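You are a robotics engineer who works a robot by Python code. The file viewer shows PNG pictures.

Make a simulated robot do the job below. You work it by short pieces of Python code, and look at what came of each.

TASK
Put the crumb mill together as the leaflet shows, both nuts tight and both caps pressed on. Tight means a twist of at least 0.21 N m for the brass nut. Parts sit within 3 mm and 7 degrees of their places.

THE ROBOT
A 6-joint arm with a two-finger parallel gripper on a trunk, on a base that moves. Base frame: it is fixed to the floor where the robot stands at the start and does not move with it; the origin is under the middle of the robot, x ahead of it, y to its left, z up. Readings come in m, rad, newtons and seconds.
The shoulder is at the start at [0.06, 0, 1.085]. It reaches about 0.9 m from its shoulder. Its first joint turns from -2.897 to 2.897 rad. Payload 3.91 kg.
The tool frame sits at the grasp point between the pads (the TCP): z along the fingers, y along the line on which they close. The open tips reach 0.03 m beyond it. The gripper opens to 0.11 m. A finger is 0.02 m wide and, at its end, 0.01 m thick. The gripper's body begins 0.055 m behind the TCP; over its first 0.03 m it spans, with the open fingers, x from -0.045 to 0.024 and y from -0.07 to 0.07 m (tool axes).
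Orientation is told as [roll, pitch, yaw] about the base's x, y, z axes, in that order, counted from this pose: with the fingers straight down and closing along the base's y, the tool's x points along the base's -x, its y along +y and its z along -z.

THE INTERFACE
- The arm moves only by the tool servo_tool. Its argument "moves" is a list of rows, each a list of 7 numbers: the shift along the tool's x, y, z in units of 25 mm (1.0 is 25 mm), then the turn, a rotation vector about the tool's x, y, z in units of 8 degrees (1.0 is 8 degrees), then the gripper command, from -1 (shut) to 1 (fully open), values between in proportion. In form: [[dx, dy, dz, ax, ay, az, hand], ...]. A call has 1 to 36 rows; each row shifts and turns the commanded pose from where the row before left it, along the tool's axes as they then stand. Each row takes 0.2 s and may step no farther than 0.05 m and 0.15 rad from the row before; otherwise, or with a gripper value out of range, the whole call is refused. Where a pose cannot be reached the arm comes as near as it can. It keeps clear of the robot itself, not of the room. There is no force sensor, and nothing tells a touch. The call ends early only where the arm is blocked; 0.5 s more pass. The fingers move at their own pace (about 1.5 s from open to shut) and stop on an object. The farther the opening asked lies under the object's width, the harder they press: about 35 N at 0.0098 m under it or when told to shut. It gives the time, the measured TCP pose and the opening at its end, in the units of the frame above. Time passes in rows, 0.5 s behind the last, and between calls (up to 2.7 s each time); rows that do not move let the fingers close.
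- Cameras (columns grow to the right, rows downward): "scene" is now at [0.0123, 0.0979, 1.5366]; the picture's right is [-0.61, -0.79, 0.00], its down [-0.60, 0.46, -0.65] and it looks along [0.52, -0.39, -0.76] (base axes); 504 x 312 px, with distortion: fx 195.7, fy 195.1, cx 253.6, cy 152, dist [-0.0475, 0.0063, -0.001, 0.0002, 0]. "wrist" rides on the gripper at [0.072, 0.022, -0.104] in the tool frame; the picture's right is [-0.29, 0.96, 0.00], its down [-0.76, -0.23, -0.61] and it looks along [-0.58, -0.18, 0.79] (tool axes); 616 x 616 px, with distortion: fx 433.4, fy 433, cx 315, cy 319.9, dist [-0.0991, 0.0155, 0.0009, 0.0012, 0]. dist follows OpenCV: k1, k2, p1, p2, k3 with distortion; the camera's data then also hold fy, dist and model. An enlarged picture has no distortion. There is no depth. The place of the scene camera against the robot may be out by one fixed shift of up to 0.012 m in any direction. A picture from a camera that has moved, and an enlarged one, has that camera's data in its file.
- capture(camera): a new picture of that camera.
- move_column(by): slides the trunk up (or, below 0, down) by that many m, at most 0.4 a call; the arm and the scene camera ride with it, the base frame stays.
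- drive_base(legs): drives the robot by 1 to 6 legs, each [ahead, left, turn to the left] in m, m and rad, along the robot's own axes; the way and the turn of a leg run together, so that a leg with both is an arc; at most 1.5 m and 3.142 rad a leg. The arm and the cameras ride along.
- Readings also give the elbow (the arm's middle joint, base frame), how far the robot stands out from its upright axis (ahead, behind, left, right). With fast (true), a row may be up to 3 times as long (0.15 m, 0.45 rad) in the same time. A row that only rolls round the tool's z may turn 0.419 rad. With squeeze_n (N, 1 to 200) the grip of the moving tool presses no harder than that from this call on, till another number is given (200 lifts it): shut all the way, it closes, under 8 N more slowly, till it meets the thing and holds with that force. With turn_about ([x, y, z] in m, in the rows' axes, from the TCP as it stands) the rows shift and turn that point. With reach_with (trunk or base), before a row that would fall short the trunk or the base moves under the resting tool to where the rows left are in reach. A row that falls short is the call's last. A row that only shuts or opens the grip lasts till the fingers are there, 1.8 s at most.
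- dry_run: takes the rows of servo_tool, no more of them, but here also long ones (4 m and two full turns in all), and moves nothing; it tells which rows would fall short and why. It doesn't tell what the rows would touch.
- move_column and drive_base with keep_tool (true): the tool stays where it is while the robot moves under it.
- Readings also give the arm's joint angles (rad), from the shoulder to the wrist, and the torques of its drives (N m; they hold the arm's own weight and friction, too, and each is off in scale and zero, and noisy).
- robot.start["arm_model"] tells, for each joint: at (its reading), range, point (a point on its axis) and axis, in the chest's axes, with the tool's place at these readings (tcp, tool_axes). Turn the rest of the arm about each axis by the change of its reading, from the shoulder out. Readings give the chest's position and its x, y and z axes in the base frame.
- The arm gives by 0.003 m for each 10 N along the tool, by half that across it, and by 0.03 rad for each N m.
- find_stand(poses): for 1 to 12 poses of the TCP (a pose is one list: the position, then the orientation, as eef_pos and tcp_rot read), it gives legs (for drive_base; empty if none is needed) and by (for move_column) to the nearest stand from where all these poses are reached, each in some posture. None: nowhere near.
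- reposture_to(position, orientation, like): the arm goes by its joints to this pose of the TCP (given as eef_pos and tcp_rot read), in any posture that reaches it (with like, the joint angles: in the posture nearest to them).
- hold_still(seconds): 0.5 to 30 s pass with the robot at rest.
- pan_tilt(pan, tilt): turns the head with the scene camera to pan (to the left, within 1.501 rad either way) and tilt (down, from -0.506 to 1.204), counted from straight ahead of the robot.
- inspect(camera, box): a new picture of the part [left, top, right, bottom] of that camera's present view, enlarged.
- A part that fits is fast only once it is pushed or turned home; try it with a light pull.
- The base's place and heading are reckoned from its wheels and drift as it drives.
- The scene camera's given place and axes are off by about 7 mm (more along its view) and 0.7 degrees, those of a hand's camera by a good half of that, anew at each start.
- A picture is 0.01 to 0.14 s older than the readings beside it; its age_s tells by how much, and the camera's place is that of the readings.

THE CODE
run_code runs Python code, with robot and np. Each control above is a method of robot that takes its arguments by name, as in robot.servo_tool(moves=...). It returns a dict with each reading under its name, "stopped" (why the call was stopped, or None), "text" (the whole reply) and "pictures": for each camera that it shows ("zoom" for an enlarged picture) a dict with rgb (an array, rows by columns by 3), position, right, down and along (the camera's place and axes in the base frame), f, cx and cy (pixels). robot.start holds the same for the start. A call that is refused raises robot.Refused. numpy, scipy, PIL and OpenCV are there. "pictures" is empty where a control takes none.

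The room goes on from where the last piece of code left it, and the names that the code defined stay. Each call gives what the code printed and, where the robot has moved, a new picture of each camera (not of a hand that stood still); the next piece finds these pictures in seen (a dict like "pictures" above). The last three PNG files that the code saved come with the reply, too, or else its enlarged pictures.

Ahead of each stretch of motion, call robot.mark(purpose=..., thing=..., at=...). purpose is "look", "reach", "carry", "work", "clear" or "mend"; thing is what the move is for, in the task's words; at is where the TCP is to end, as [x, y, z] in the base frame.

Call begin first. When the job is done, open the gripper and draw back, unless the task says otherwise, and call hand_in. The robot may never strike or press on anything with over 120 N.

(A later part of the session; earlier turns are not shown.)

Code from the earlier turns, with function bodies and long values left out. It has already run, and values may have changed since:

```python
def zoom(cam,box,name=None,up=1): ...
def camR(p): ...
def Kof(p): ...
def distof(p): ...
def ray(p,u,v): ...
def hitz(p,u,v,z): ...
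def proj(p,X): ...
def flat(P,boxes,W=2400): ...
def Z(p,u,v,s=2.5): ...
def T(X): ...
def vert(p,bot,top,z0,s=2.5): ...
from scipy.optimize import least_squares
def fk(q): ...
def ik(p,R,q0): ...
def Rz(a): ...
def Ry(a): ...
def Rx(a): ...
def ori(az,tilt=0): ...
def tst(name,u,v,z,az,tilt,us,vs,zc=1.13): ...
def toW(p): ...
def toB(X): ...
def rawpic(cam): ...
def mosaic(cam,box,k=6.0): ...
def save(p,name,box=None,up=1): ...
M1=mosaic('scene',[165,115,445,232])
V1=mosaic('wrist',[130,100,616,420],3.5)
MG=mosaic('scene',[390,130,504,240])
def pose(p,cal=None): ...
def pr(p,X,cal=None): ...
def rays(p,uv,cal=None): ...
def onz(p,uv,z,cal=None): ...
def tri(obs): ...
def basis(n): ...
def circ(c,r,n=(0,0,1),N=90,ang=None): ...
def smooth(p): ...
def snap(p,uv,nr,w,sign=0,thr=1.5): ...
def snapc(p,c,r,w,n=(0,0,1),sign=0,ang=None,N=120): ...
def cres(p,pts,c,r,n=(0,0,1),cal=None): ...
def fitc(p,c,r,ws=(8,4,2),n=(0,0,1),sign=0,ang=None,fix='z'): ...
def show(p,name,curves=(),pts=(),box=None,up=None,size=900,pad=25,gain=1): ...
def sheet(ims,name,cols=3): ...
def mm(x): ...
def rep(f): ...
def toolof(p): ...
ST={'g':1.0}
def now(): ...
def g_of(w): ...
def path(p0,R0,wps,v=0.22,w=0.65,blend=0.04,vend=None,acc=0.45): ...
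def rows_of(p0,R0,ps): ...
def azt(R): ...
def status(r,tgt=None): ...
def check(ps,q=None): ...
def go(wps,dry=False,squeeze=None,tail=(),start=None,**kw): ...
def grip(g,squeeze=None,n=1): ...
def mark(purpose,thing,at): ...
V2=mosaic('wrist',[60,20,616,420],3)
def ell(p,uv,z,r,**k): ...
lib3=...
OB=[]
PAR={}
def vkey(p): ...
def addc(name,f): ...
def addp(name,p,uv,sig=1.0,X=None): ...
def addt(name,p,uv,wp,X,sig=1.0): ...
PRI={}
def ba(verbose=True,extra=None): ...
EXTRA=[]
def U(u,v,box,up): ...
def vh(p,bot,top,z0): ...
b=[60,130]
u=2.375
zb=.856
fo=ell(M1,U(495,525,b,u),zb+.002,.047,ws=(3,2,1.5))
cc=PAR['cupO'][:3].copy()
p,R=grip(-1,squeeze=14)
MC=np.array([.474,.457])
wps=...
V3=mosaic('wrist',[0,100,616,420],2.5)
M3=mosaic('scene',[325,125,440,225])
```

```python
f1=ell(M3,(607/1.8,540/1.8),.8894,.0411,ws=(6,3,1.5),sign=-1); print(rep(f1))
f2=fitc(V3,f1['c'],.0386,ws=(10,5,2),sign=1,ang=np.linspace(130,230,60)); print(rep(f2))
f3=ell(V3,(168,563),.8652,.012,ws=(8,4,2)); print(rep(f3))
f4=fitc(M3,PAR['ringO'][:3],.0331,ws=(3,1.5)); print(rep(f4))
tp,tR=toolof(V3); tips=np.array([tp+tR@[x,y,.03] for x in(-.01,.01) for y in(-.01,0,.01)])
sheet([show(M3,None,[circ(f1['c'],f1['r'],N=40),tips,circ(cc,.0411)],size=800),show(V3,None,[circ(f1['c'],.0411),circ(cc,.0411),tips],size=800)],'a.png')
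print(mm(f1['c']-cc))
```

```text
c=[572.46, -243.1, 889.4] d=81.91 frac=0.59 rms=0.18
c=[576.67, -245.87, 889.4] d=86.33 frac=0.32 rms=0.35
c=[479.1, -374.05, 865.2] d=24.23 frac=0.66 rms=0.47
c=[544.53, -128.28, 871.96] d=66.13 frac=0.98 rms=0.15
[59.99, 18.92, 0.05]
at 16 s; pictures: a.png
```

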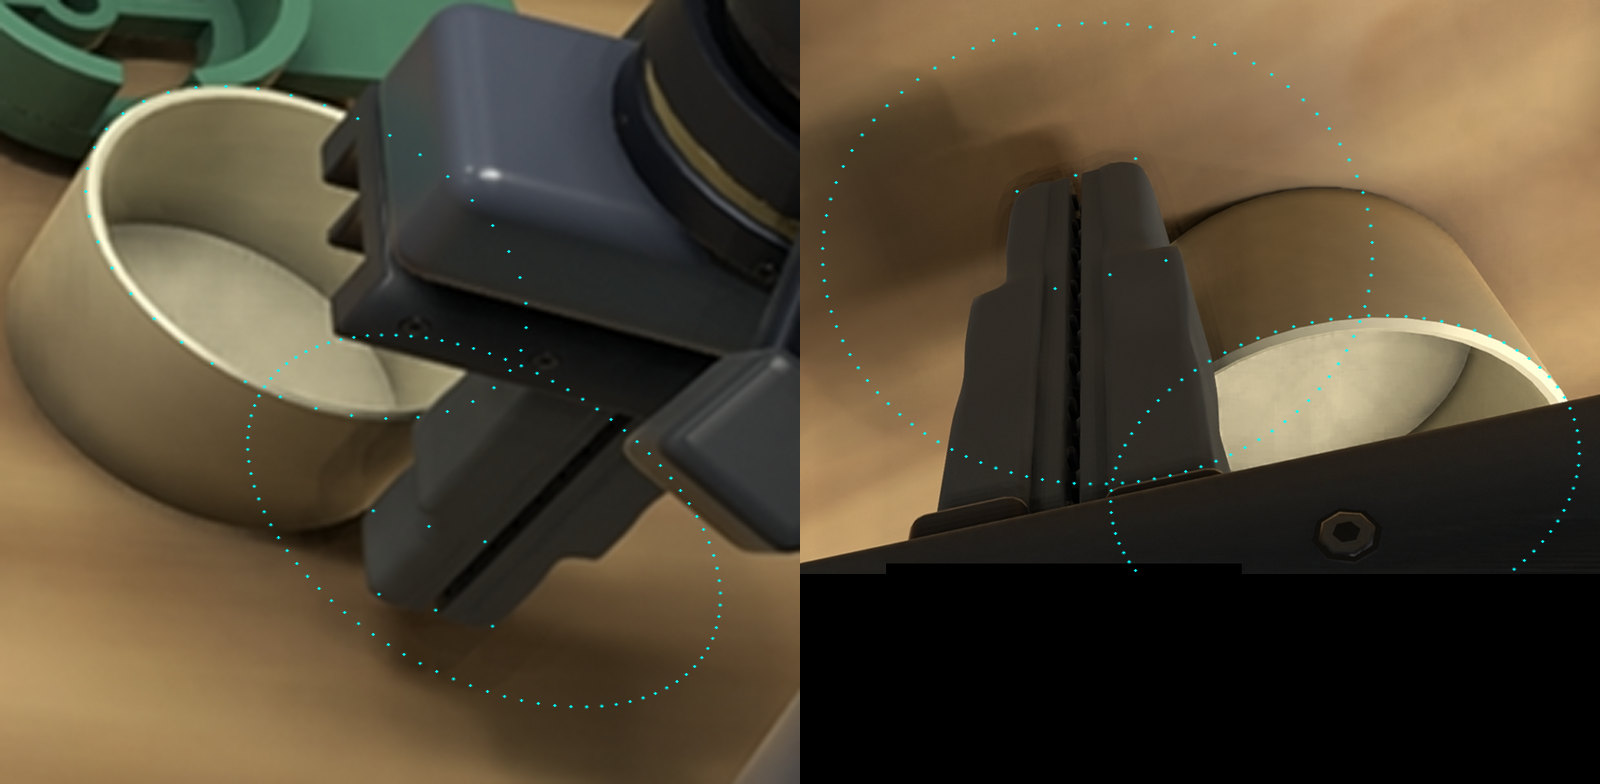

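```python
cc=np.array([.5725,-.2431,.8894])
mark('mend','cup',[cc[0],cc[1],.892])
p0,R0=now(); ST['g']=1.0
go([([p0[0]-.003,p0[1],.945],ori(170),1.0,.07),([cc[0],cc[1],.945],ori(170),1.0,.08)],blend=.015)
print(ST['r']['opening'])
if ST['r']['opening']>.105 and not ST['r']['stopped']:
    go([([cc[0],cc[1],.891],ori(170),None,.09)])
V4=mosaic('wrist',[60,60,616,420],2.5); save(V4,'a.png')
f=fitc(V4,cc,.0386,ws=(12,5,2),sign=1); print(rep(f))
r=robot.capture(camera='scene'); print(r['text'],r['taken'])
```

```text
t=18.0 stop=None tcp=[572.5, -244.54, 943.49] az/tilt/roll=[169.94, -0.03, -0.13] open=109.8 err=[0.0, -1.44, -1.51] [-0.14, -0.01, -0.06]
   q [0.442, 0.941, 1.08, -0.002, 1.117, -0.265] tau [0.71, -20.74, -7.81, 0.09, -0.13, 0.03] eef-tcp [1.15, 1.78, 1.81] chest z 1.0844
0.1098
t=19.3 stop=None tcp=[574.18, -241.22, 891.2] az/tilt/roll=[169.89, -0.19, -0.17] open=109.8 err=[1.68, 1.88, 0.2] [-0.2, -0.15, -0.11]
   q [0.438, 1.023, 1.103, -0.002, 1.011, -0.262] tau [1.0, -21.65, -7.53, -0.04, -0.12, -0.05] eef-tcp [-0.62, 1.68, -0.6] chest z 1.0844
c=[573.67, -244.19, 889.4] d=79.82 frac=0.34 rms=0.43
taken
at 19 s; pictures: scene, wrist, a.png
```

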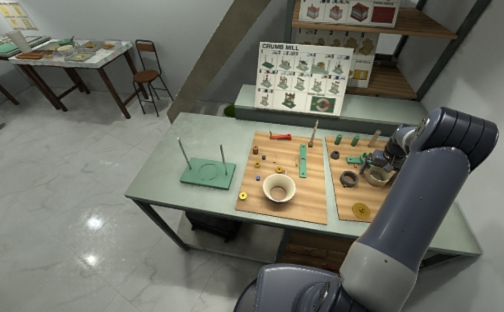

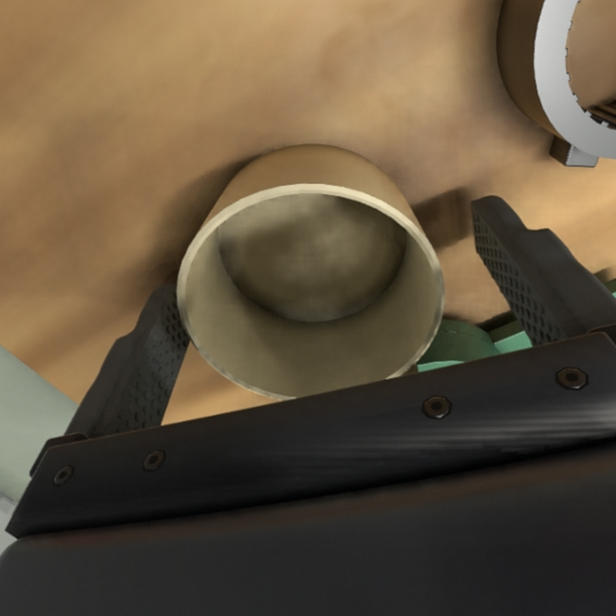

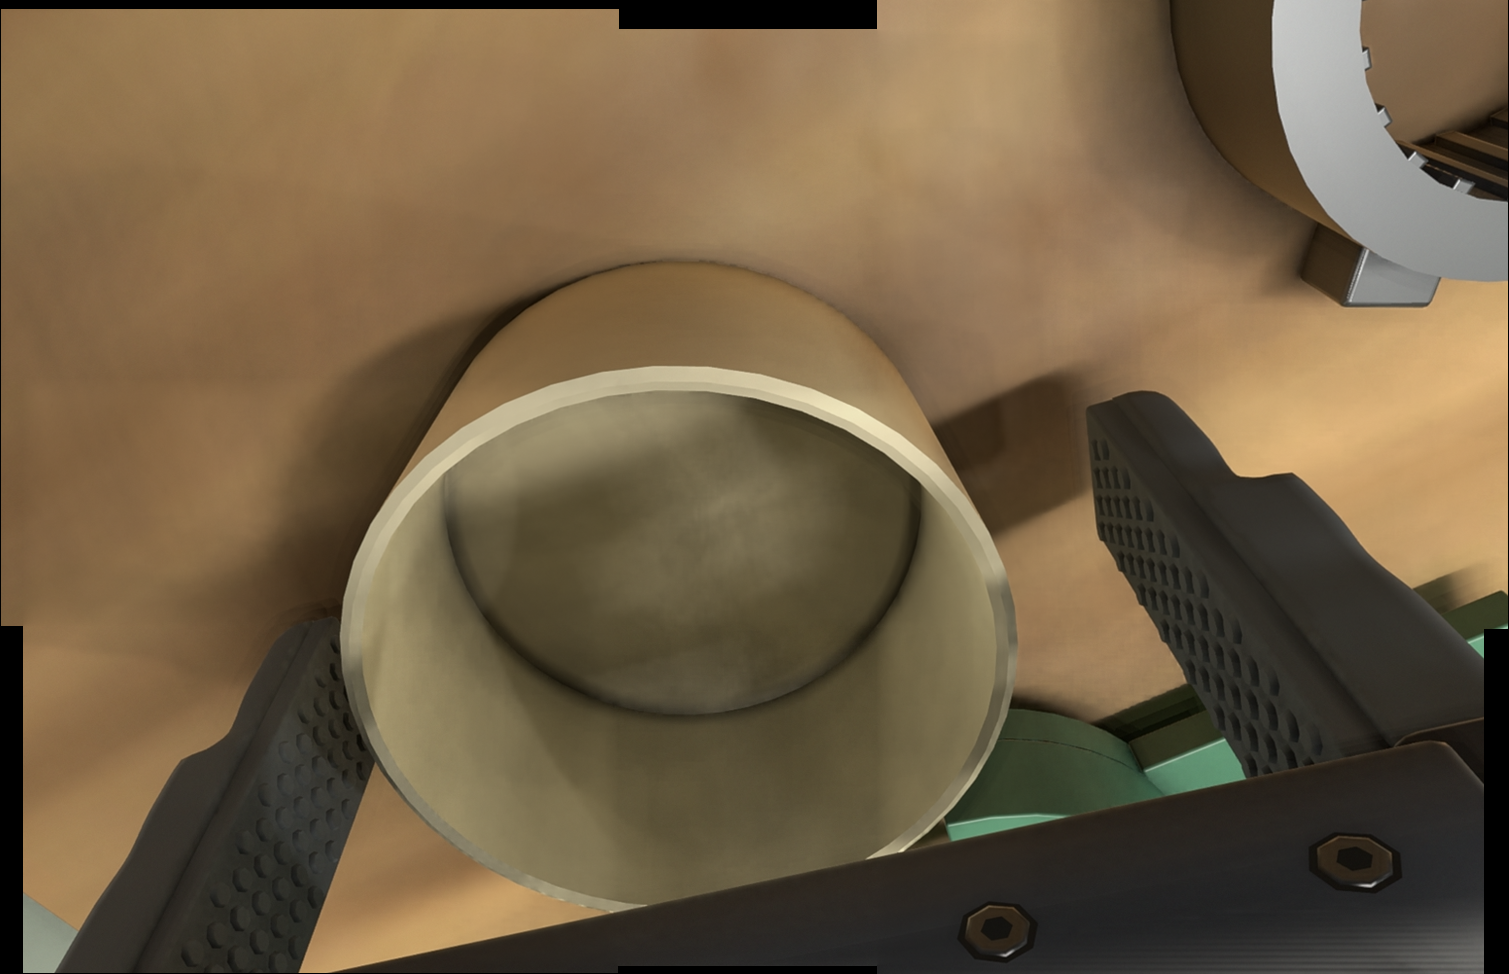

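```python
p,R=grip(g_of(.079),squeeze=14)
V5=mosaic('wrist',[100,100,540,420],2.5); save(V5,'a.png')
f=fitc(V5,cc,.0412,ws=(12,5,2)); print(rep(f))
```

```text
t=21.0 stop=None tcp=[574.0, -240.46, 891.6] az/tilt/roll=[169.92, 0.05, 0.35] open=79.4
   q [0.44, 1.026, 1.098, 0.009, 1.018, -0.269] tau [0.84, -21.23, -7.44, 0.08, -0.13, -0.04] eef-tcp [-0.98, -0.04, -0.2] chest z 1.0844
c=[572.84, -242.44, 889.4] d=81.32 frac=0.34 rms=0.55
at 21 s; pictures: scene, wrist, a.png
```

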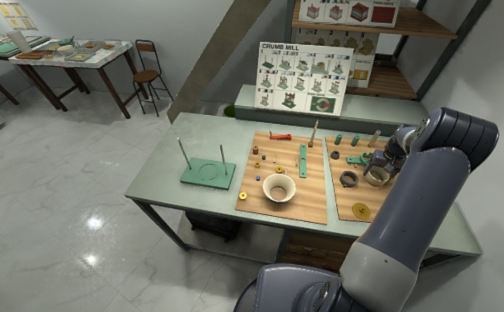

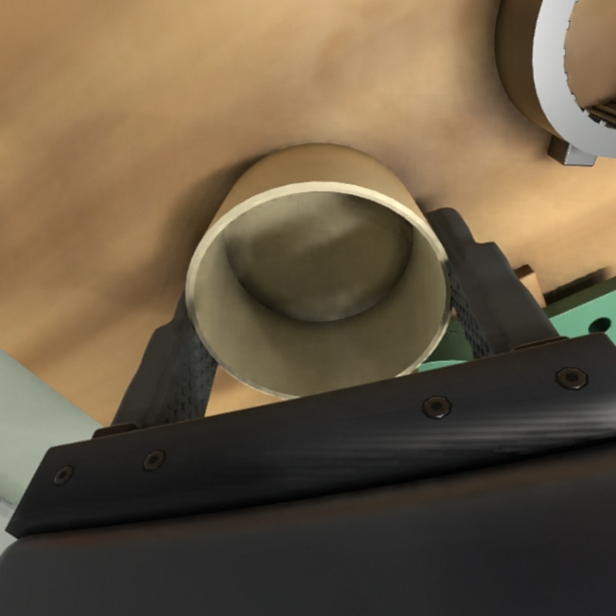

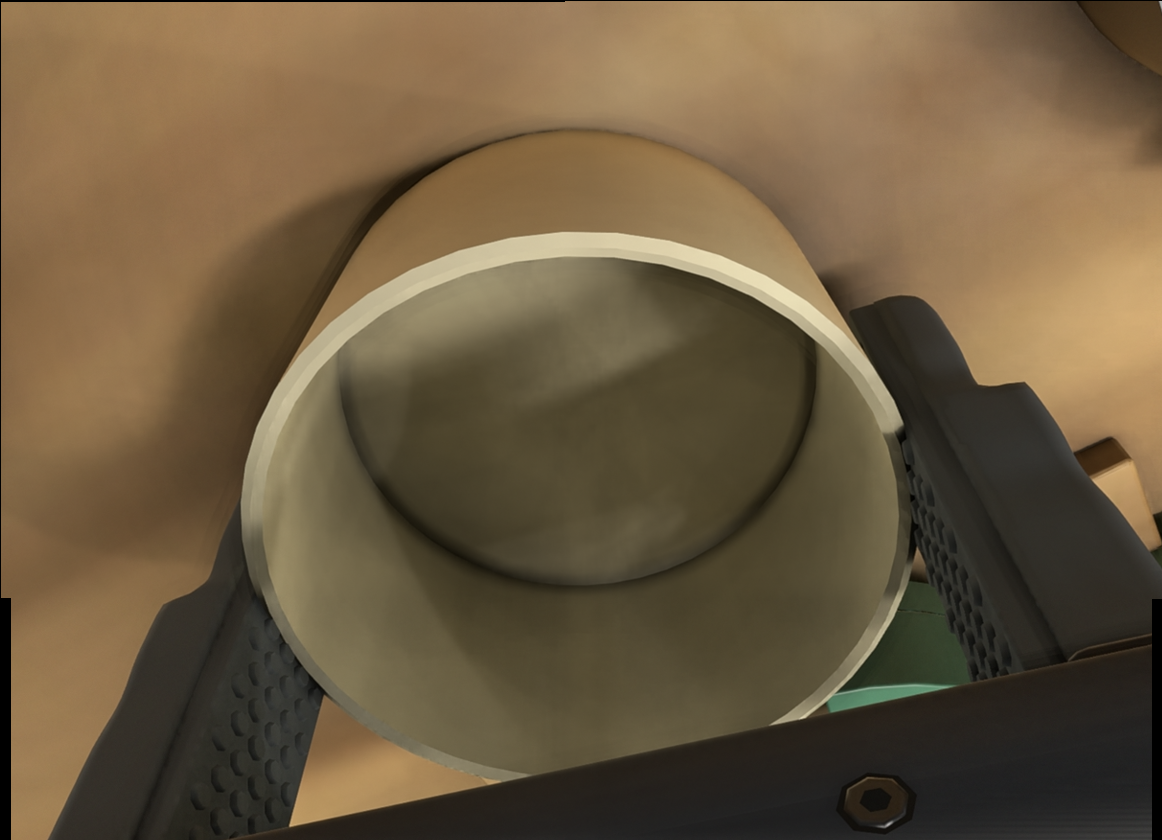

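```python
p,R=grip(g_of(.0758),squeeze=14)
V6=mosaic('wrist',[100,100,540,420],2.5); save(V6,'a.png')
```

```text
t=21.6 stop=None tcp=[573.97, -240.85, 891.63] az/tilt/roll=[169.92, 0.11, 0.35] open=78.9
   q [0.442, 1.026, 1.096, 0.009, 1.019, -0.269] tau [0.72, -21.16, -8.06, 0.01, 0.01, -0.04] eef-tcp [-0.95, -0.01, -0.13] chest z 1.0844
at 22 s; pictures: scene, wrist, a.png
```

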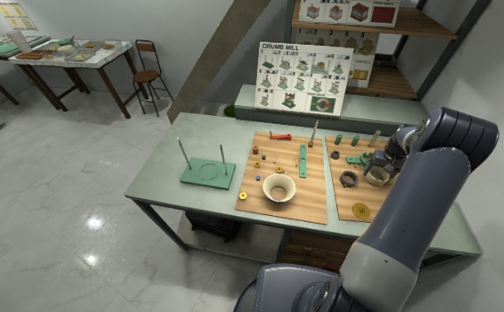

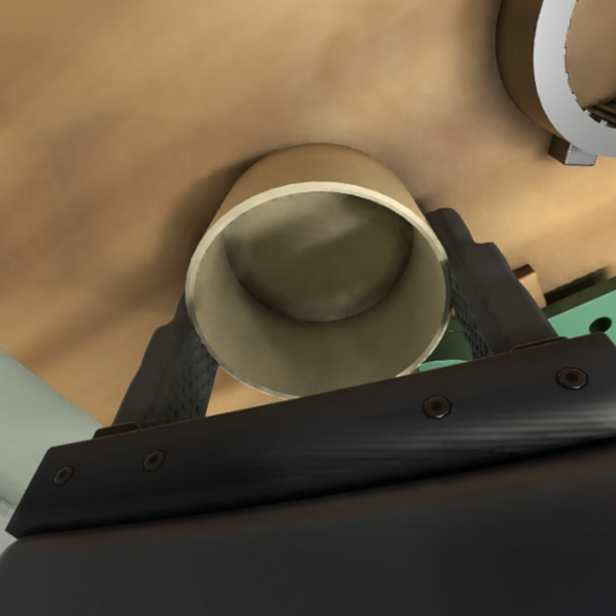

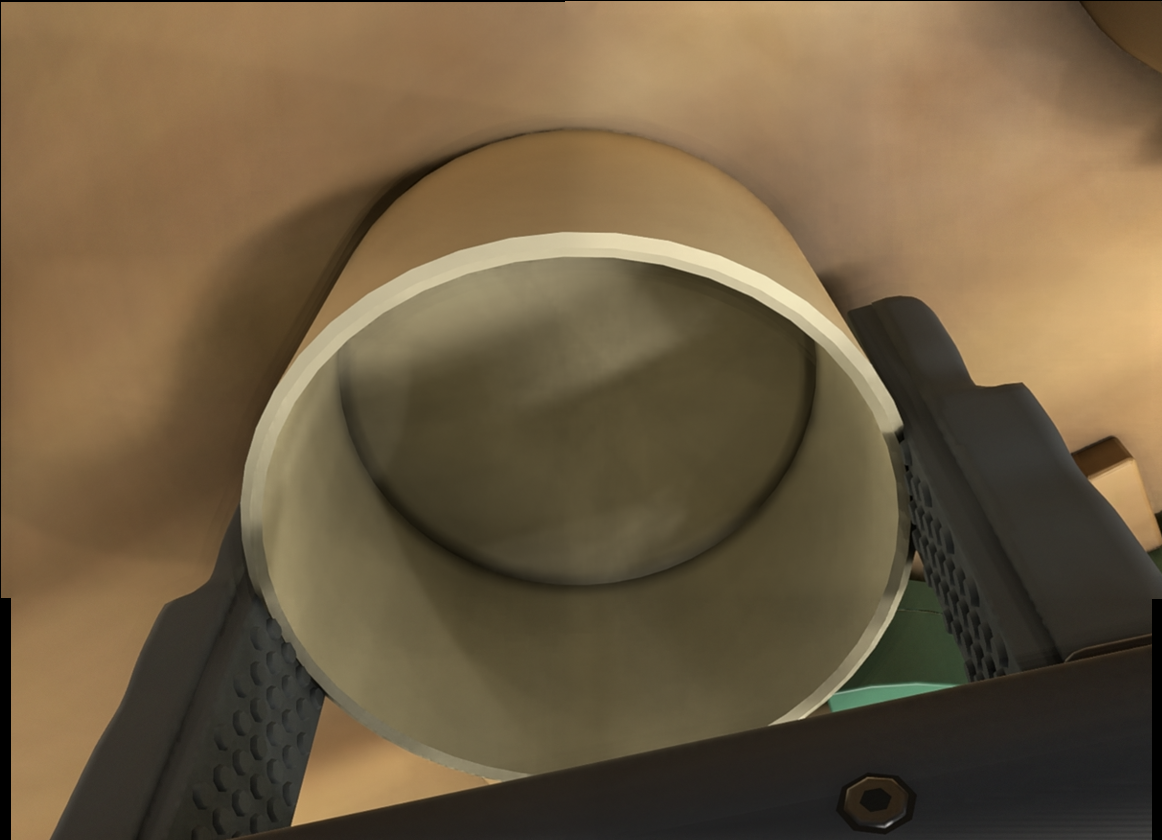

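```python
f=fitc(V6,[.573,-.242,.8894],.03856,ws=(12,5,2),sign=1,fix='r',ang=np.linspace(80,240,80)); print(rep(f))
p0,R0=now(); print('cup in tool',mm(R0.T@(f['c']-p0)))
wps=[([p0[0]-.005,p0[1],.99],ori(170),None),([.42,.10,1.0],ori(205),None),([.35,.36,.975],ori(228),None),([.40,.457,.94],ori(232),None,.16),([*MC,.928],ori(232),None,.12)]
ps=go(wps,dry=True,blend=.06)
```

```text
c=[572.57, -241.02, 891.14] d=77.12 frac=0.88 rms=0.26
cup in tool [1.35, -0.41, 0.5]
26 rows
[[ 0.44  1.01  1.09  0.01  1.04 -0.27  0.    0.02]
 [ 0.44  0.89  1.1   0.    1.15 -0.27  0.    0.07]
 [ 0.36  0.74  1.28  0.    1.11 -0.29  0.    0.12]
 [ 0.22  0.62  1.5   0.    1.03 -0.3   0.    0.1 ]
 [ 0.05  0.51  1.66 -0.    0.97 -0.27  0.    0.09]
 [-0.15  0.44  1.76 -0.    0.94 -0.21  0.    0.11]
 [-0.38  0.43  1.79 -0.    0.92 -0.12  0.    0.11]
 [-0.59  0.49  1.73 -0.    0.92 -0.03  0.    0.11]
 [-0.78  0.58  1.62 -0.    0.95  0.03  0.    0.09]
 [-0.89  0.7   1.44 -0.    1.    0.05  0.    0.09]
 [-0.92  0.86  1.22 -0.    1.06  0.04  0.    0.12]
 [-0.9   0.98  1.02 -0.    1.14 -0.    0.    0.08]
 [-0.85  1.08  0.86 -0.    1.2  -0.06  0.    0.08]
 [-0.84  1.1   0.82 -0.    1.22 -0.07  0.    0.04]] max err/step 0.0 0.12
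every row is in reach
at 22 s; pictures: scene, wrist
```

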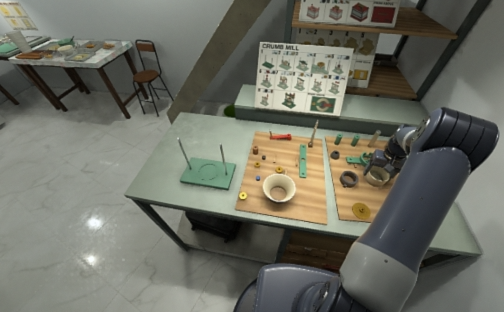

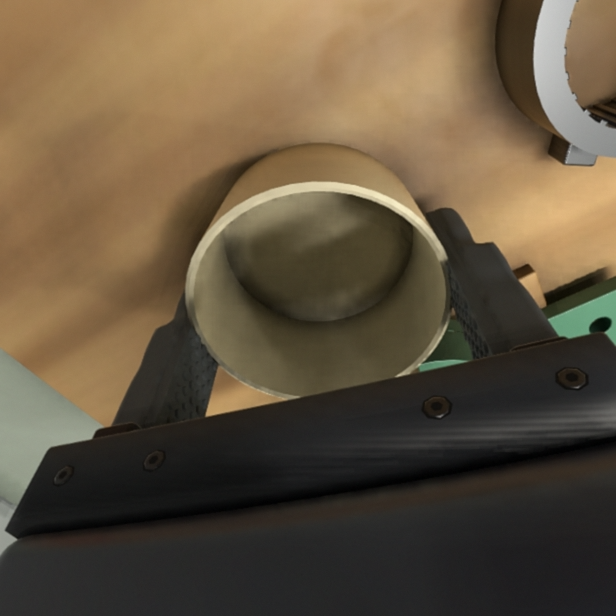

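```python
def onplane_tool(p,uv,wp,axis,val):
    tp,tR=toolof(wp); o,d=rays(p,uv); o=tR.T@(o-tp); d=tR.T@d[0]; return o+d*(val-o[axis])/d[axis]
print('back box corner',mm(onplane_tool(MG,np.array([650,440])/1.8,V1,0,-.045)))
for n,uv in dict(bodytop=(520,480),bodytop2=(600,655),rail=(437,783),rail2=(355,598)).items(): print(n,mm(onplane_tool(MG,np.array(uv)/1.8,V1,1,.07)))
for n,uv in dict(h1=(305,755),h2=(385,735),h3=(255,650),f1=(190,830),f2=(148,765)).items(): print(n,mm(onplane_tool(MG,np.array(uv)/1.8,V1,0,.01)),mm(onplane_tool(MG,np.array(uv)/1.8,V1,0,-.01)))
for a,b in(((888,940),(790,648)),((975,845),(855,597)),((1090,868),(880,598))): 
    print(mm(onplane_tool(MG,np.array(a)/1.8,V1,2,-.104)),mm(onplane_tool(MG,np.array(a)/1.8,V1,2,-.12)))
for b in((790,648),(875,703),(945,650),(872,595)): print('cam',mm(onplane_tool(M3,np.array(b)/1.8,V3,2,-.10)),mm(onplane_tool(M3,np.array(b)/1.8,V3,2,-.125)))
```

```text
back box corner [-45.0, 14.21, -92.02]
bodytop [-5.76, 70.0, -117.83]
bodytop2 [31.08, 70.0, -115.56]
rail [33.31, 70.0, -71.73]
rail2 [-8.72, 70.0, -71.95]
h1 [10.0, 67.48, -40.67] [-10.0, 44.2, -11.88]
h2 [10.0, 59.1, -52.16] [-10.0, 35.22, -24.18]
h3 [10.0, 96.02, -74.22] [-10.0, 74.76, -47.81]
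f1 [10.0, 70.26, -4.98] [-10.0, 47.17, 26.33]
f2 [10.0, 91.08, -27.88] [-10.0, 69.47, 1.82]
[72.87, 36.29, -104.0] [83.11, 53.06, -120.0]
[51.15, 12.7, -104.0] [62.4, 30.57, -120.0]
[52.23, -3.98, -104.0] [63.43, 14.67, -120.0]
cam [71.46, 34.68, -100.0] [93.53, 48.68, -125.0]
cam [83.33, 13.85, -100.0] [104.85, 28.82, -125.0]
cam [56.5, -7.21, -100.0] [79.27, 8.75, -125.0]
cam [42.6, 10.26, -100.0] [66.02, 25.4, -125.0]
at 22 s; pictures: none, as the robot has not moved
```

```python
mark('carry','cup',[*MC,.903])
go(wps,blend=.06,tail=[ST['g']]*0)
V7=mosaic('wrist',[0,0,616,420],2.5); save(V7,'a.png')
M7=mosaic('scene',[160,110,270,200]); save(M7,'b.png',up=1.8)
```

```text
t=27.8 stop=None tcp=[473.08, 456.55, 924.41] az/tilt/roll=[231.89, 0.22, -0.48] open=78.9 err=[-0.92, -0.45, -3.59] [-0.48, -0.24, -0.11]
   q [-0.838, 1.101, 0.829, -0.009, 1.215, -0.066] tau [0.84, -23.24, -8.77, 0.01, -0.03, -0.03] eef-tcp [0.97, 0.07, 0.59] chest z 1.0858
at 28 s; pictures: scene, wrist, a.png, b.png
```

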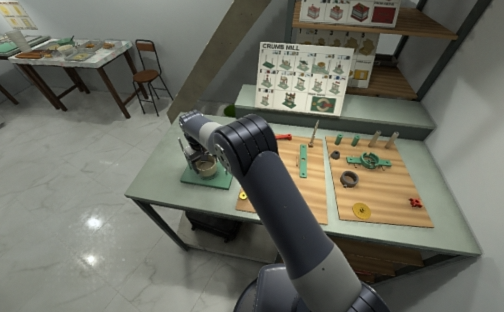

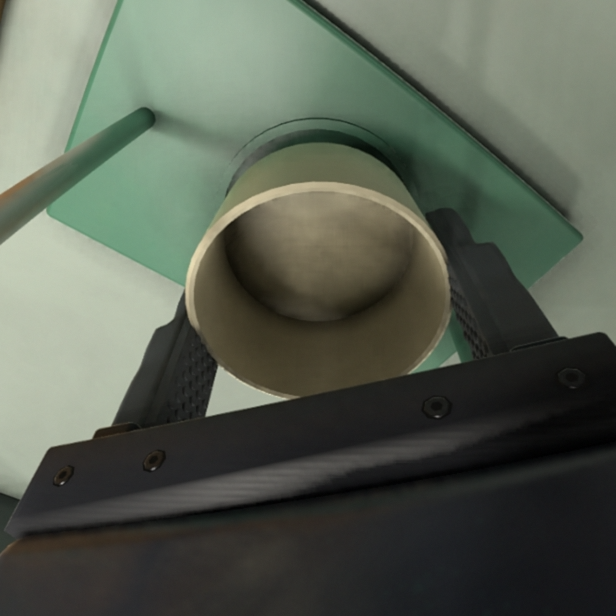

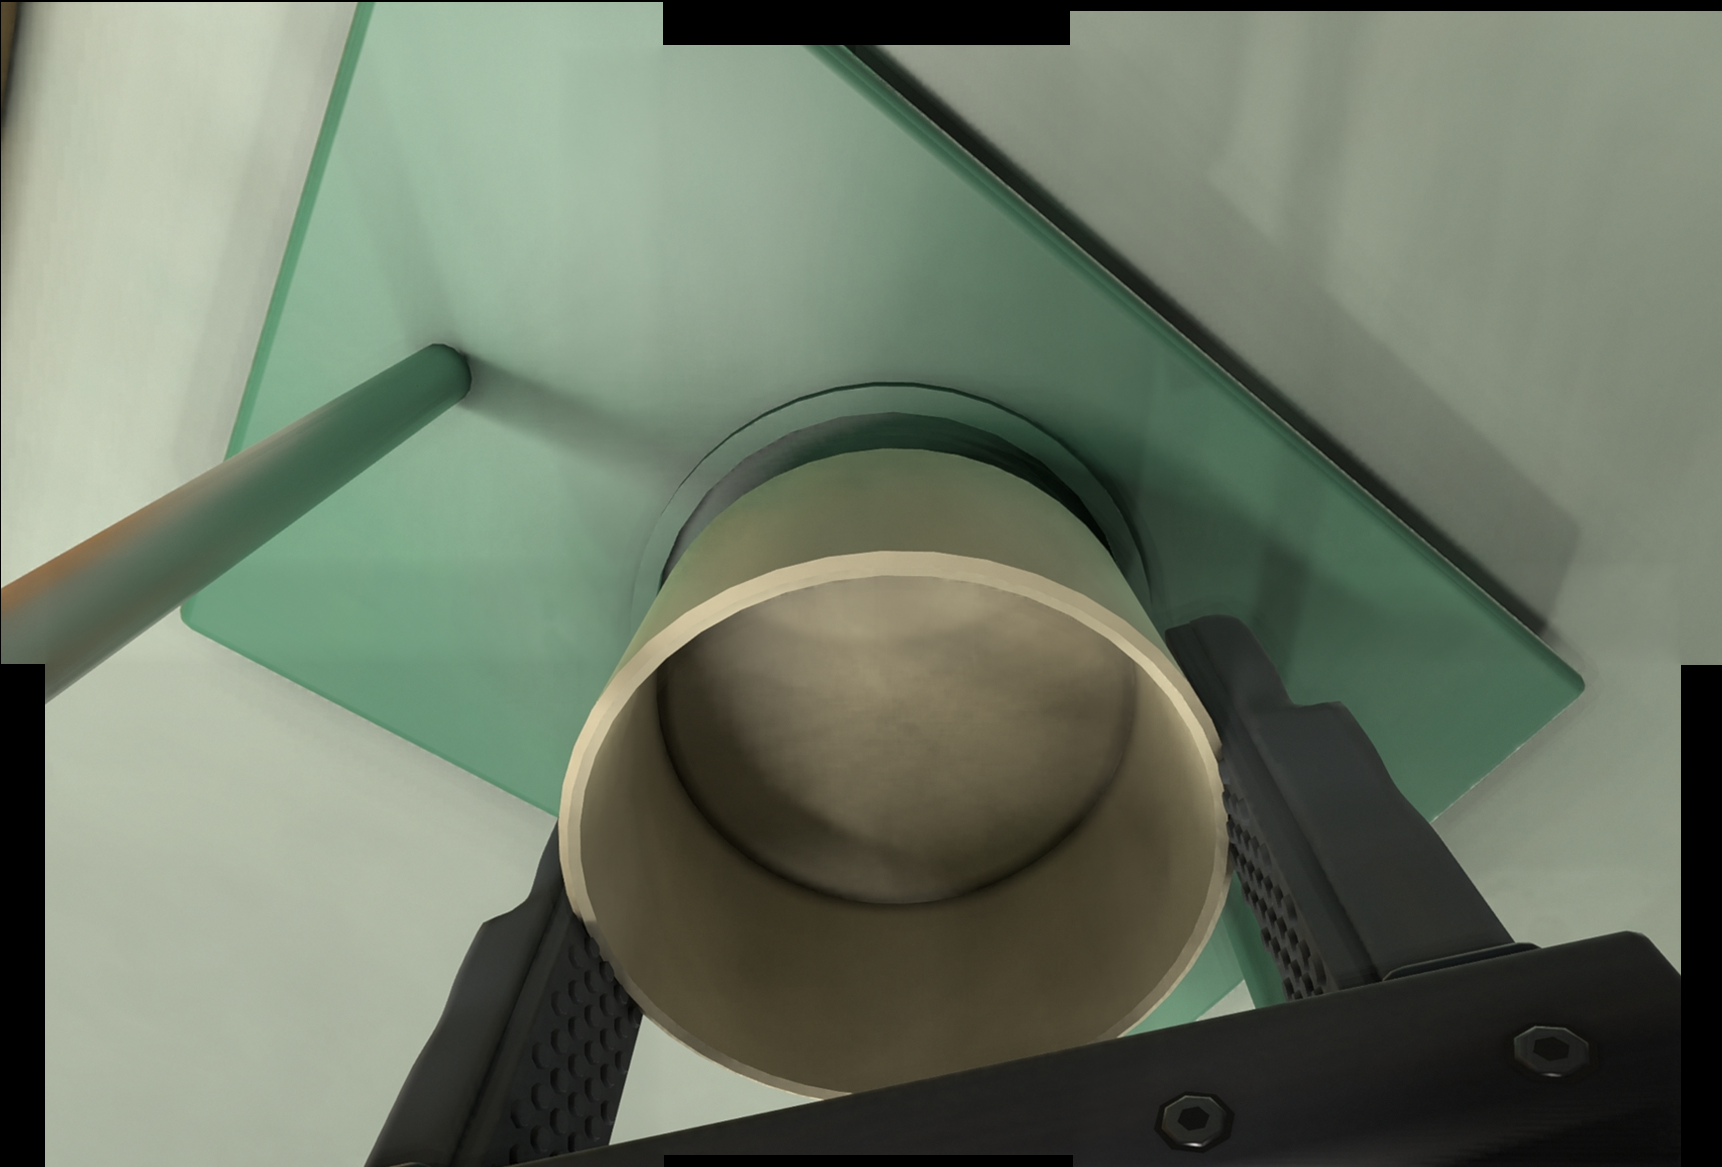

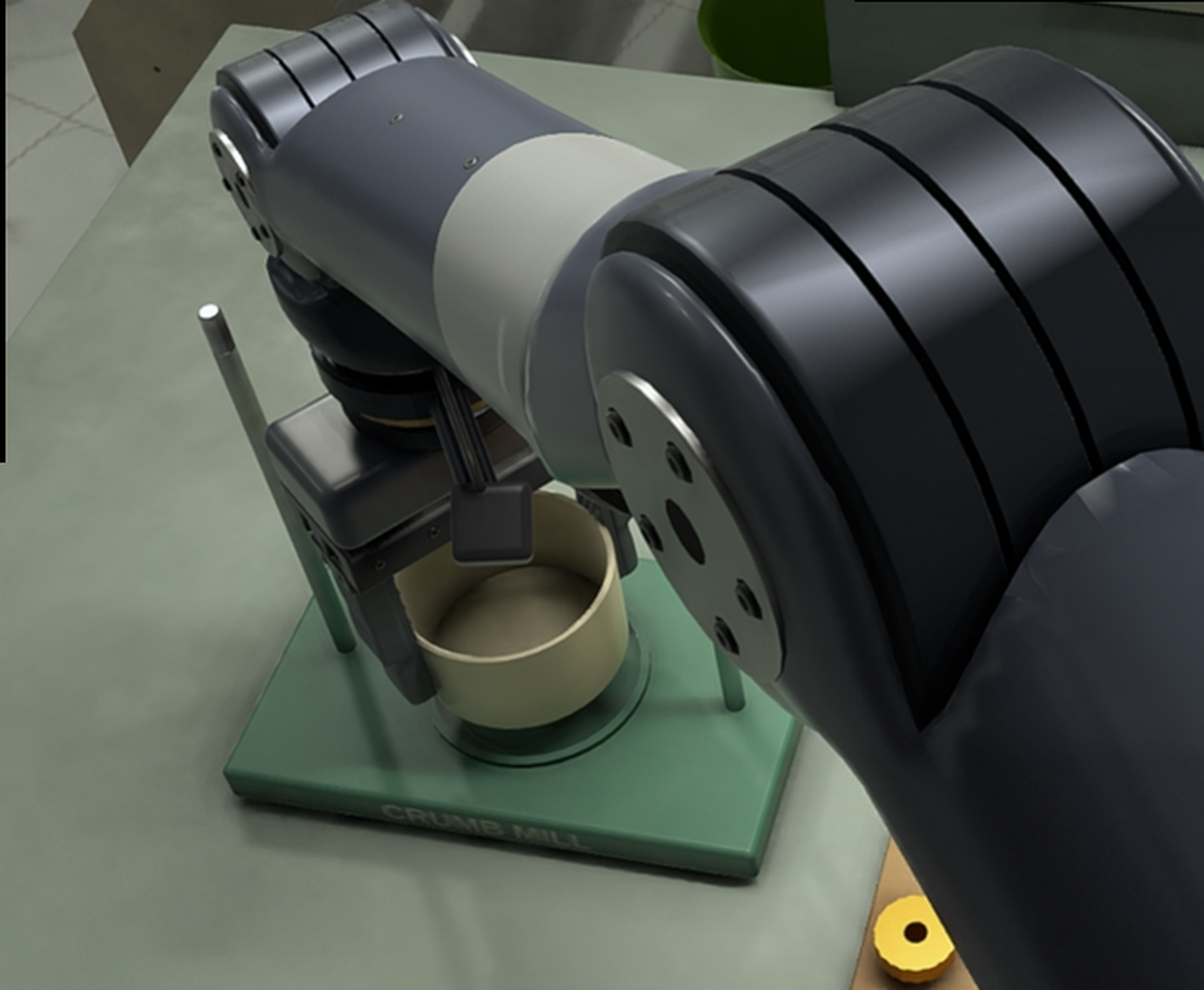

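```python
lib4=r'''
def lres(p,pts,c,r,n=(0,0,1),cal=None):
    o,d=rays(p,pts,cal); n=np.array(n,float)/np.linalg.norm(n); m=np.cross(d,n); sn=np.linalg.norm(m,axis=1); m/=sn[:,None]
    w=np.array(c)-o; dist=np.abs(m@w); t=((d@w)-(d@n)*(w@n))/sn**2
    return (dist-r)*p['f']/t
def sil(p,c,r,h,n=(0,0,1)):
    o,_=pose(p); n=np.array(n,float)/np.linalg.norm(n); w=o-np.array(c); w=w-(w@n)*n; D=np.linalg.norm(w); w/=D; s=np.cross(n,w); a=r/D
    return [np.array(c)+np.outer(h,n)+r*(a*w+k*np.sqrt(1-a*a)*s) for k in(-1,1)]
def snapl(p,c,r,h,w,n=(0,0,1),sides=(0,1)):
    out=[]; ax=pr(p,np.array(c)+np.outer(h,n))
    for k,S in enumerate(sil(p,c,r,h,n)):
        if k not in sides: continue
        uv=pr(p,S); t=uv[-1]-uv[0]; nr=np.array([t[1],-t[0]])/np.linalg.norm(t); nr*=np.sign((uv[0]-ax[0])@nr)
        out.append(snap(p,uv,np.tile(nr,(len(uv),1)),w,thr=1.0))
    return np.vstack(out)
def fitl(p,c,r,h,ws=(6,3,1.5),n=(0,0,1)):
    "vertical rod in one picture: sideways place, apparent radius and lean are free"
    c=np.array(c,float); o,_=pose(p); w=c-o; s=np.cross([0,0,1],w); s/=np.linalg.norm(s); n=np.array(n,float)
    for ww in ws:
        pts=snapl(p,c,r,h,ww,n)
        q=least_squares(lambda x:lres(p,pts,c+x[0]*s,r+x[1],n+x[2]*s),np.zeros(3),loss='cauchy',f_scale=max(.4,ww/8),x_scale=1e-3).x
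        c=c+q[0]*s; r+=q[1]; n=n+q[2]*s
    e=lres(p,pts,c,r,n); good=abs(e)<1
    return dict(p=p,c=c,r=r,n=n,pts=pts[good],frac=good.sum()/2/len(h),rms=e[good].std())
def addl(name,f):
    pts=f['pts'][np.linspace(0,len(f['pts'])-1,min(24,len(f['pts']))).astype(int)]
    OB.append(dict(t='l',n=name,p=f['p'],pts=pts)); PAR.setdefault(name,np.r_[f['c'][:2],f['r']])
'''
exec(lib4)
lib3=lib3.replace("            if o['t']=='p':","            if o['t']=='l':\n                c3=np.r_[a[:2],.95]; d=np.linalg.norm(c3-p['position']); return lres(p,o['pts'],c3,a[2],cal=cal)/np.hypot(.35,.00008*p['f']/d)/1.4\n            if o['t']=='p':")
exec(lib3[lib3.index('def ba('):lib3.index('EXTRA=[]')])
L={}
L['rodR',0]=fitl(M1,[.475,.3765,.856],.004,np.linspace(.01,.16,40),ws=(2,1.5))
L['rodL',0]=fitl(M1,[.473,.537,.856],.004,np.linspace(.01,.16,40),ws=(2,1.5))
c=onz(V7,(445,372),.855); print(mm(c))
L['rodR',1]=fitl(V7,c,.004,np.linspace(.005,.085,40),ws=(12,5,2))
L['rodL',1]=fitl(M7,[.473,.537,.856],.004,np.r_[np.linspace(.005,.04,15),np.linspace(.12,.165,25)],ws=(2,1.5))
for k,f in L.items(): print(k,rep(f),f['n'].round(4))
fr=fitc(V7,[.4735,.457,.857],.0415,ws=(12,5,2),ang=np.linspace(150,280,80),sign=1); print(rep(fr))
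fm=fitc(M1,[.4735,.457,.857],.0415,ws=(1.5,1.2),sign=1); print(rep(fm))
sheet([show(f['p'],None,[],[f['pts']],size=600) for f in list(L.values())+[fr,fm]],'a.png')
```

```text
[475.97, 374.09, 855.0]
('rodR', 0) c=[474.89, 376.73, 856.0] d=7.72 frac=1.00 rms=0.11 [ 0.0016 -0.0034  1.    ]
('rodL', 0) c=[472.89, 537.13, 856.0] d=7.63 frac=1.00 rms=0.04 [ 0.0019 -0.0023  1.    ]
('rodR', 1) c=[475.98, 374.1, 855.0] d=8.00 frac=0.95 rms=0.14 [0.e+00 1.e-04 1.e+00]
('rodL', 1) c=[472.84, 537.19, 856.0] d=7.64 frac=0.99 rms=0.13 [ 0.0027 -0.0032  1.    ]
c=[477.09, 459.93, 857.0] d=91.52 frac=0.31 rms=0.42
c=[475.55, 457.91, 857.0] d=81.49 frac=0.97 rms=0.23
at 28 s; pictures: a.png
```

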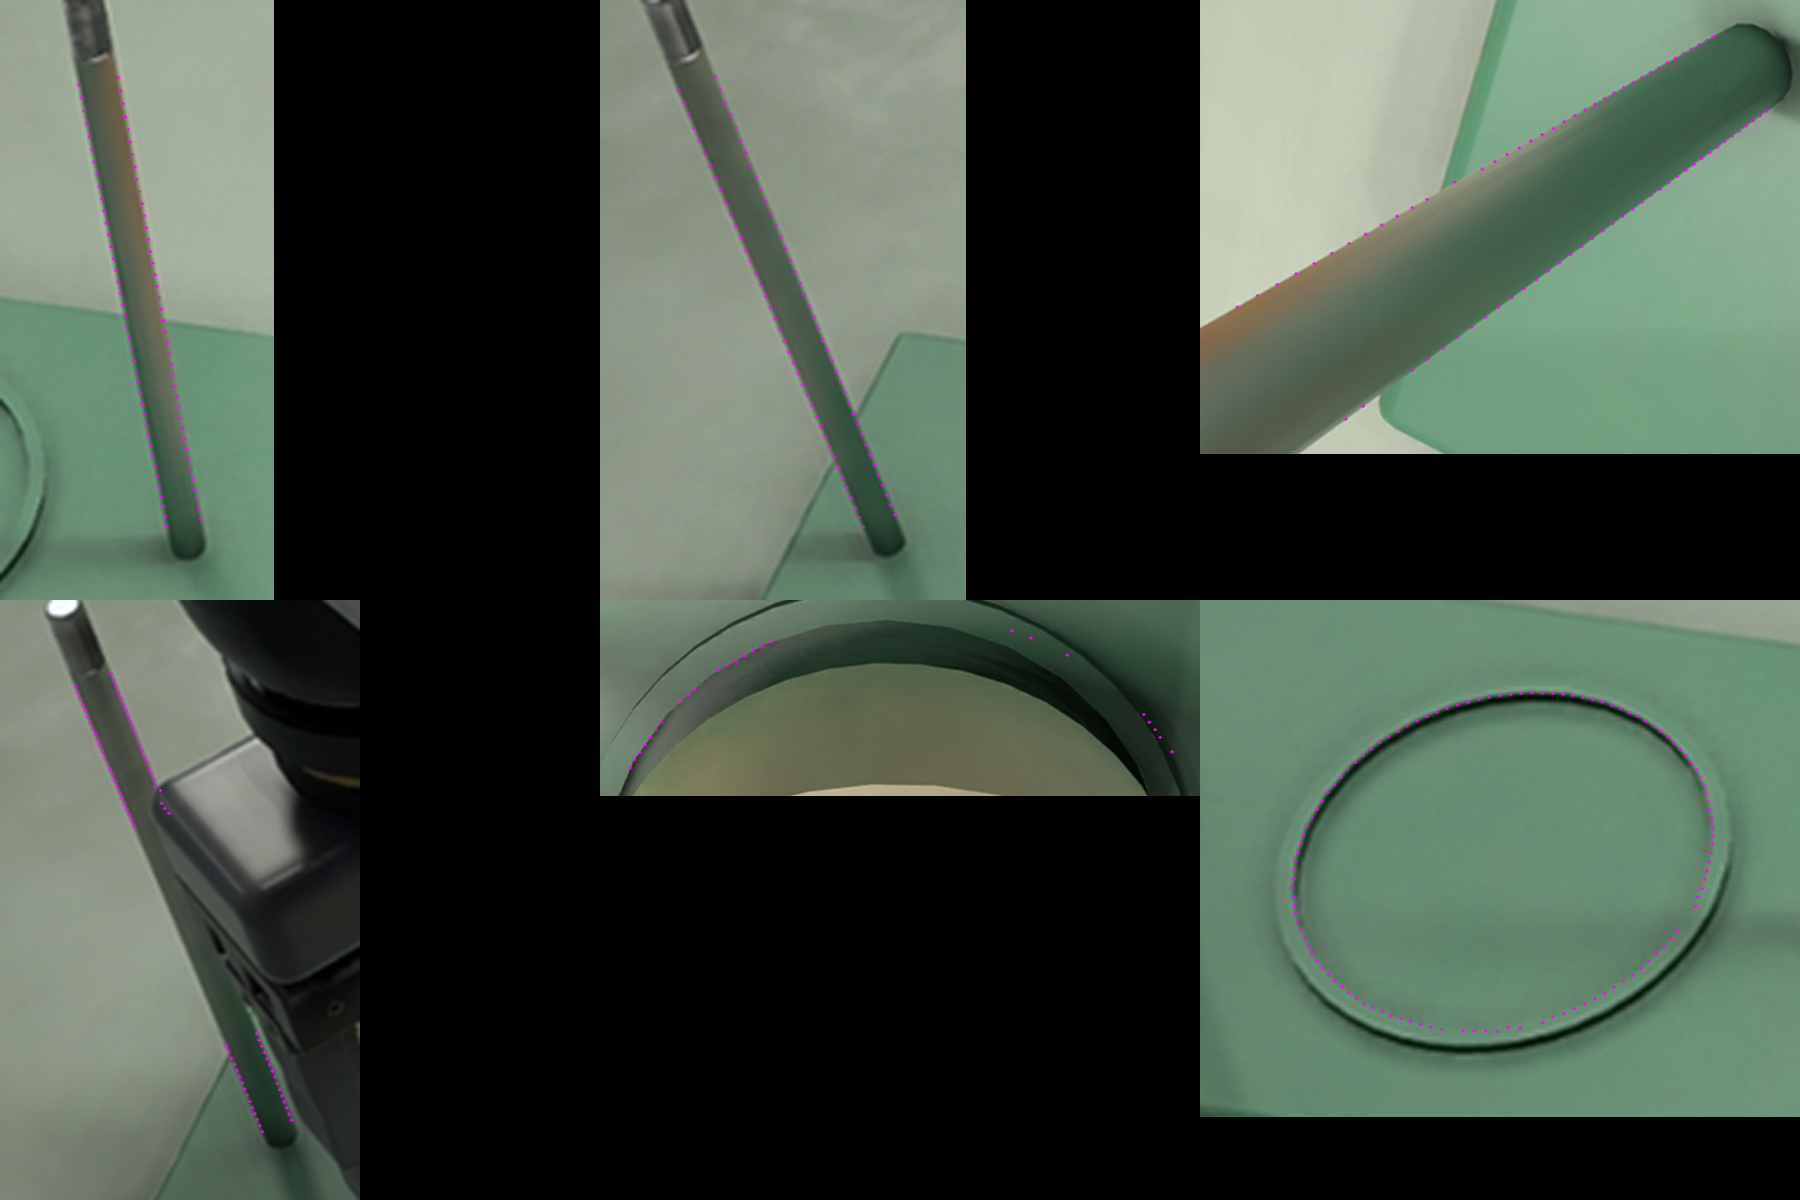

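```python
lib3=lib3.replace("lres(p,o['pts'],c3,a[2],cal=cal)","lres(p,o['pts'],c3,a[2]+o.get('dr',0),cal=cal)")
exec(lib3[lib3.index('def ba('):lib3.index('EXTRA=[]')])
fr=fitc(V7,[.475,.4543,.857],.0408,ws=(14,5,2),ang=np.linspace(150,280,80),sign=1); print(rep(fr))
for (n,i),f in L.items():
    addl(n,f)
    if f['p']['cam']=='scene': OB[-1]['dr']=f['r']-.004
PRI['rodR']=(np.array([.476,.374,.004]),np.array([1,1,.00002])); PRI['rodL']=(np.array([.476,.534,.004]),np.array([1,1,.00002]))
addc('seat',fr); addc('seat',fm)
EXTRA.append((lambda a,b,c:((a[:2]+b[:2])/2-c[:2])/.0002,['rodL','rodR','seat']))
f3=fitc(V3,PAR['red'][:3],.012,ws=(8,4,2)); addc('red',f3)
ba()
sheet([show(V7,None,[],[fr['pts']],size=900)],'a.png')
```

```text
c=[475.66, 455.41, 857.0] d=82.24 frac=0.99 rms=0.41
scene [3.58, 1.01, 3.48, 2.01, -1.02, 10.29] +- [1.13, 1.2, 0.59, 1.45, 1.26, 0.67]
wrist [-1.14, -2.37, -5.43, -0.76, -8.65, 1.03] +- [0.32, 0.28, 0.6, 0.97, 1.21, 0.93]
cupO [512.4, -262.25, 890.07, 41.11] +- [0.48, 0.34, 0.69, 0.06] [0.3, 0.2]
ringO [544.57, -128.8, 872.7, 33.05] +- [0.48, 0.3, 0.7, 0.04] [0.4, 0.2, 0.2]
red [478.69, -372.85, 866.06, 11.97] +- [0.43, 0.39, 0.65, 0.03] [0.4, 0.6, 0.7]
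sieve [414.89, -164.27, 846.81, 33.09] +- [0.4, 0.29, 0.72, 0.05] [0.3, 0.2]
cupI [512.39, -262.29, 890.08, 38.51] +- [0.43, 0.32, 0.65, 0.05] [0.4, 0.2, 0.2]
fRa [9.95, 55.01, 29.97] +- [0.28, 0.3, 0.37] [0.0]
fRb [-10.3, 55.09, 29.79] +- [0.3, 0.29, 0.36] [0.3]
fLa [9.81, -54.92, 30.02] +- [0.28, 0.33, 0.35] [0.3, 0.6]
fLb [-9.74, -55.08, 30.2] +- [0.29, 0.32, 0.35] [0.4, 0.6]
c1 [368.76, -79.72, 841.81] +- [0.62, 0.53, 1.44] [0.3, 0.1]
c2 [393.99, -420.21, 841.81] +- [0.81, 1.05, 1.45] [0.3, 0.2]
rodR [475.07, 374.61, 3.99] +- [0.45, 0.33, 0.02] [0.3, 0.2]
rodL [474.15, 535.11, 4.0] +- [0.65, 0.63, 0.02] [0.1, 0.3]
seat [474.64, 454.83, 859.78, 40.51] +- [0.48, 0.4, 1.01, 0.12] [0.3, 0.5]
view shifts (sigma): [0.2, 0.9, 2.1, 0.2, 0.2, 0.8] bad: []
at 28 s; pictures: a.png
```

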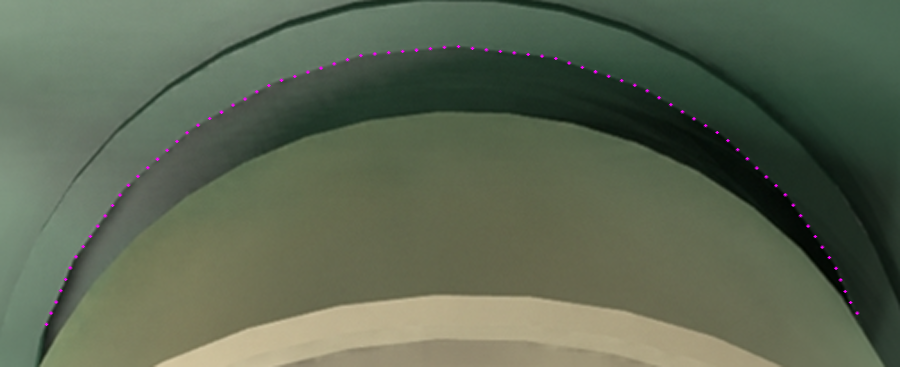

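```python
tp,tR=toolof(V7)
c=tp+tR@[.00135,-.0004,.0005]
fi=fitc(V7,c,.0385,ws=(8,4,2),sign=1,fix='r',ang=np.linspace(130,300,80)); print('rim',rep(fi),mm(tR.T@(fi['c']-tp)))
fb=fitc(V7,fi['c']-[0,0,.046],.040,ws=(14,6,2),fix='r',ang=np.linspace(170,260,60),sign=-1); print('bot',rep(fb),mm(tR.T@(fb['c']-tp)))
for r_ in(.0405,.041,.0415):
    f=fitc(V7,PAR['seat'][:3],r_,ws=(5,2),ang=np.linspace(150,280,80),sign=1,fix='r'); print(rep(f))
fs=fitl(V7,fi['c']-[0,0,.046],.040,np.linspace(.008,.02,20),ws=(8,4,2)); print(rep(fs),fs['n'])
fb2=fitc(M7,fb['c'],.040,ws=(2,1.5),ang=np.linspace(150,280,60)); print(rep(fb2))
# cup on the tray
fb0=fitc(V2,[.5124,-.2623,.8438],.040,ws=(8,4,2),ang=np.linspace(120,190,60),fix='r'); print('tray',rep(fb0))
# rod foot
for p_ in (V7,): 
    ff=fitc(p_,[.4751,.3746,.857],.004,ws=(8,4,2),ang=np.linspace(70,200,40),fix='r'); print('foot',rep(ff))
sheet([show(f['p'],None,[],[f['pts']],size=600) for f in (fi,fb,fs,fb2,fb0,ff)],'a.png')
```

```text
rim c=[472.48, 455.27, 923.92] d=77.00 frac=0.81 rms=0.52 [1.38, -0.32, 0.5]
bot c=[474.32, 455.81, 875.98] d=80.00 frac=1.00 rms=0.22 [-0.37, -1.03, 48.44]
c=[474.71, 454.8, 859.63] d=81.00 frac=0.99 rms=0.41
c=[475.54, 455.35, 857.51] d=82.00 frac=0.99 rms=0.41
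c=[474.68, 455.88, 858.8] d=83.00 frac=0.39 rms=0.42
c=[472.38, 455.42, 877.92] d=79.67 frac=0.72 rms=0.39 [ 0.02149788 -0.03126806  1.        ]
c=[474.5, 456.14, 875.98] d=78.00 frac=1.00 rms=0.13
tray c=[516.13, -264.51, 826.59] d=80.00 frac=0.63 rms=0.41
foot c=[476.54, 373.84, 853.83] d=8.00 frac=0.88 rms=0.23
at 28 s; pictures: a.png
```

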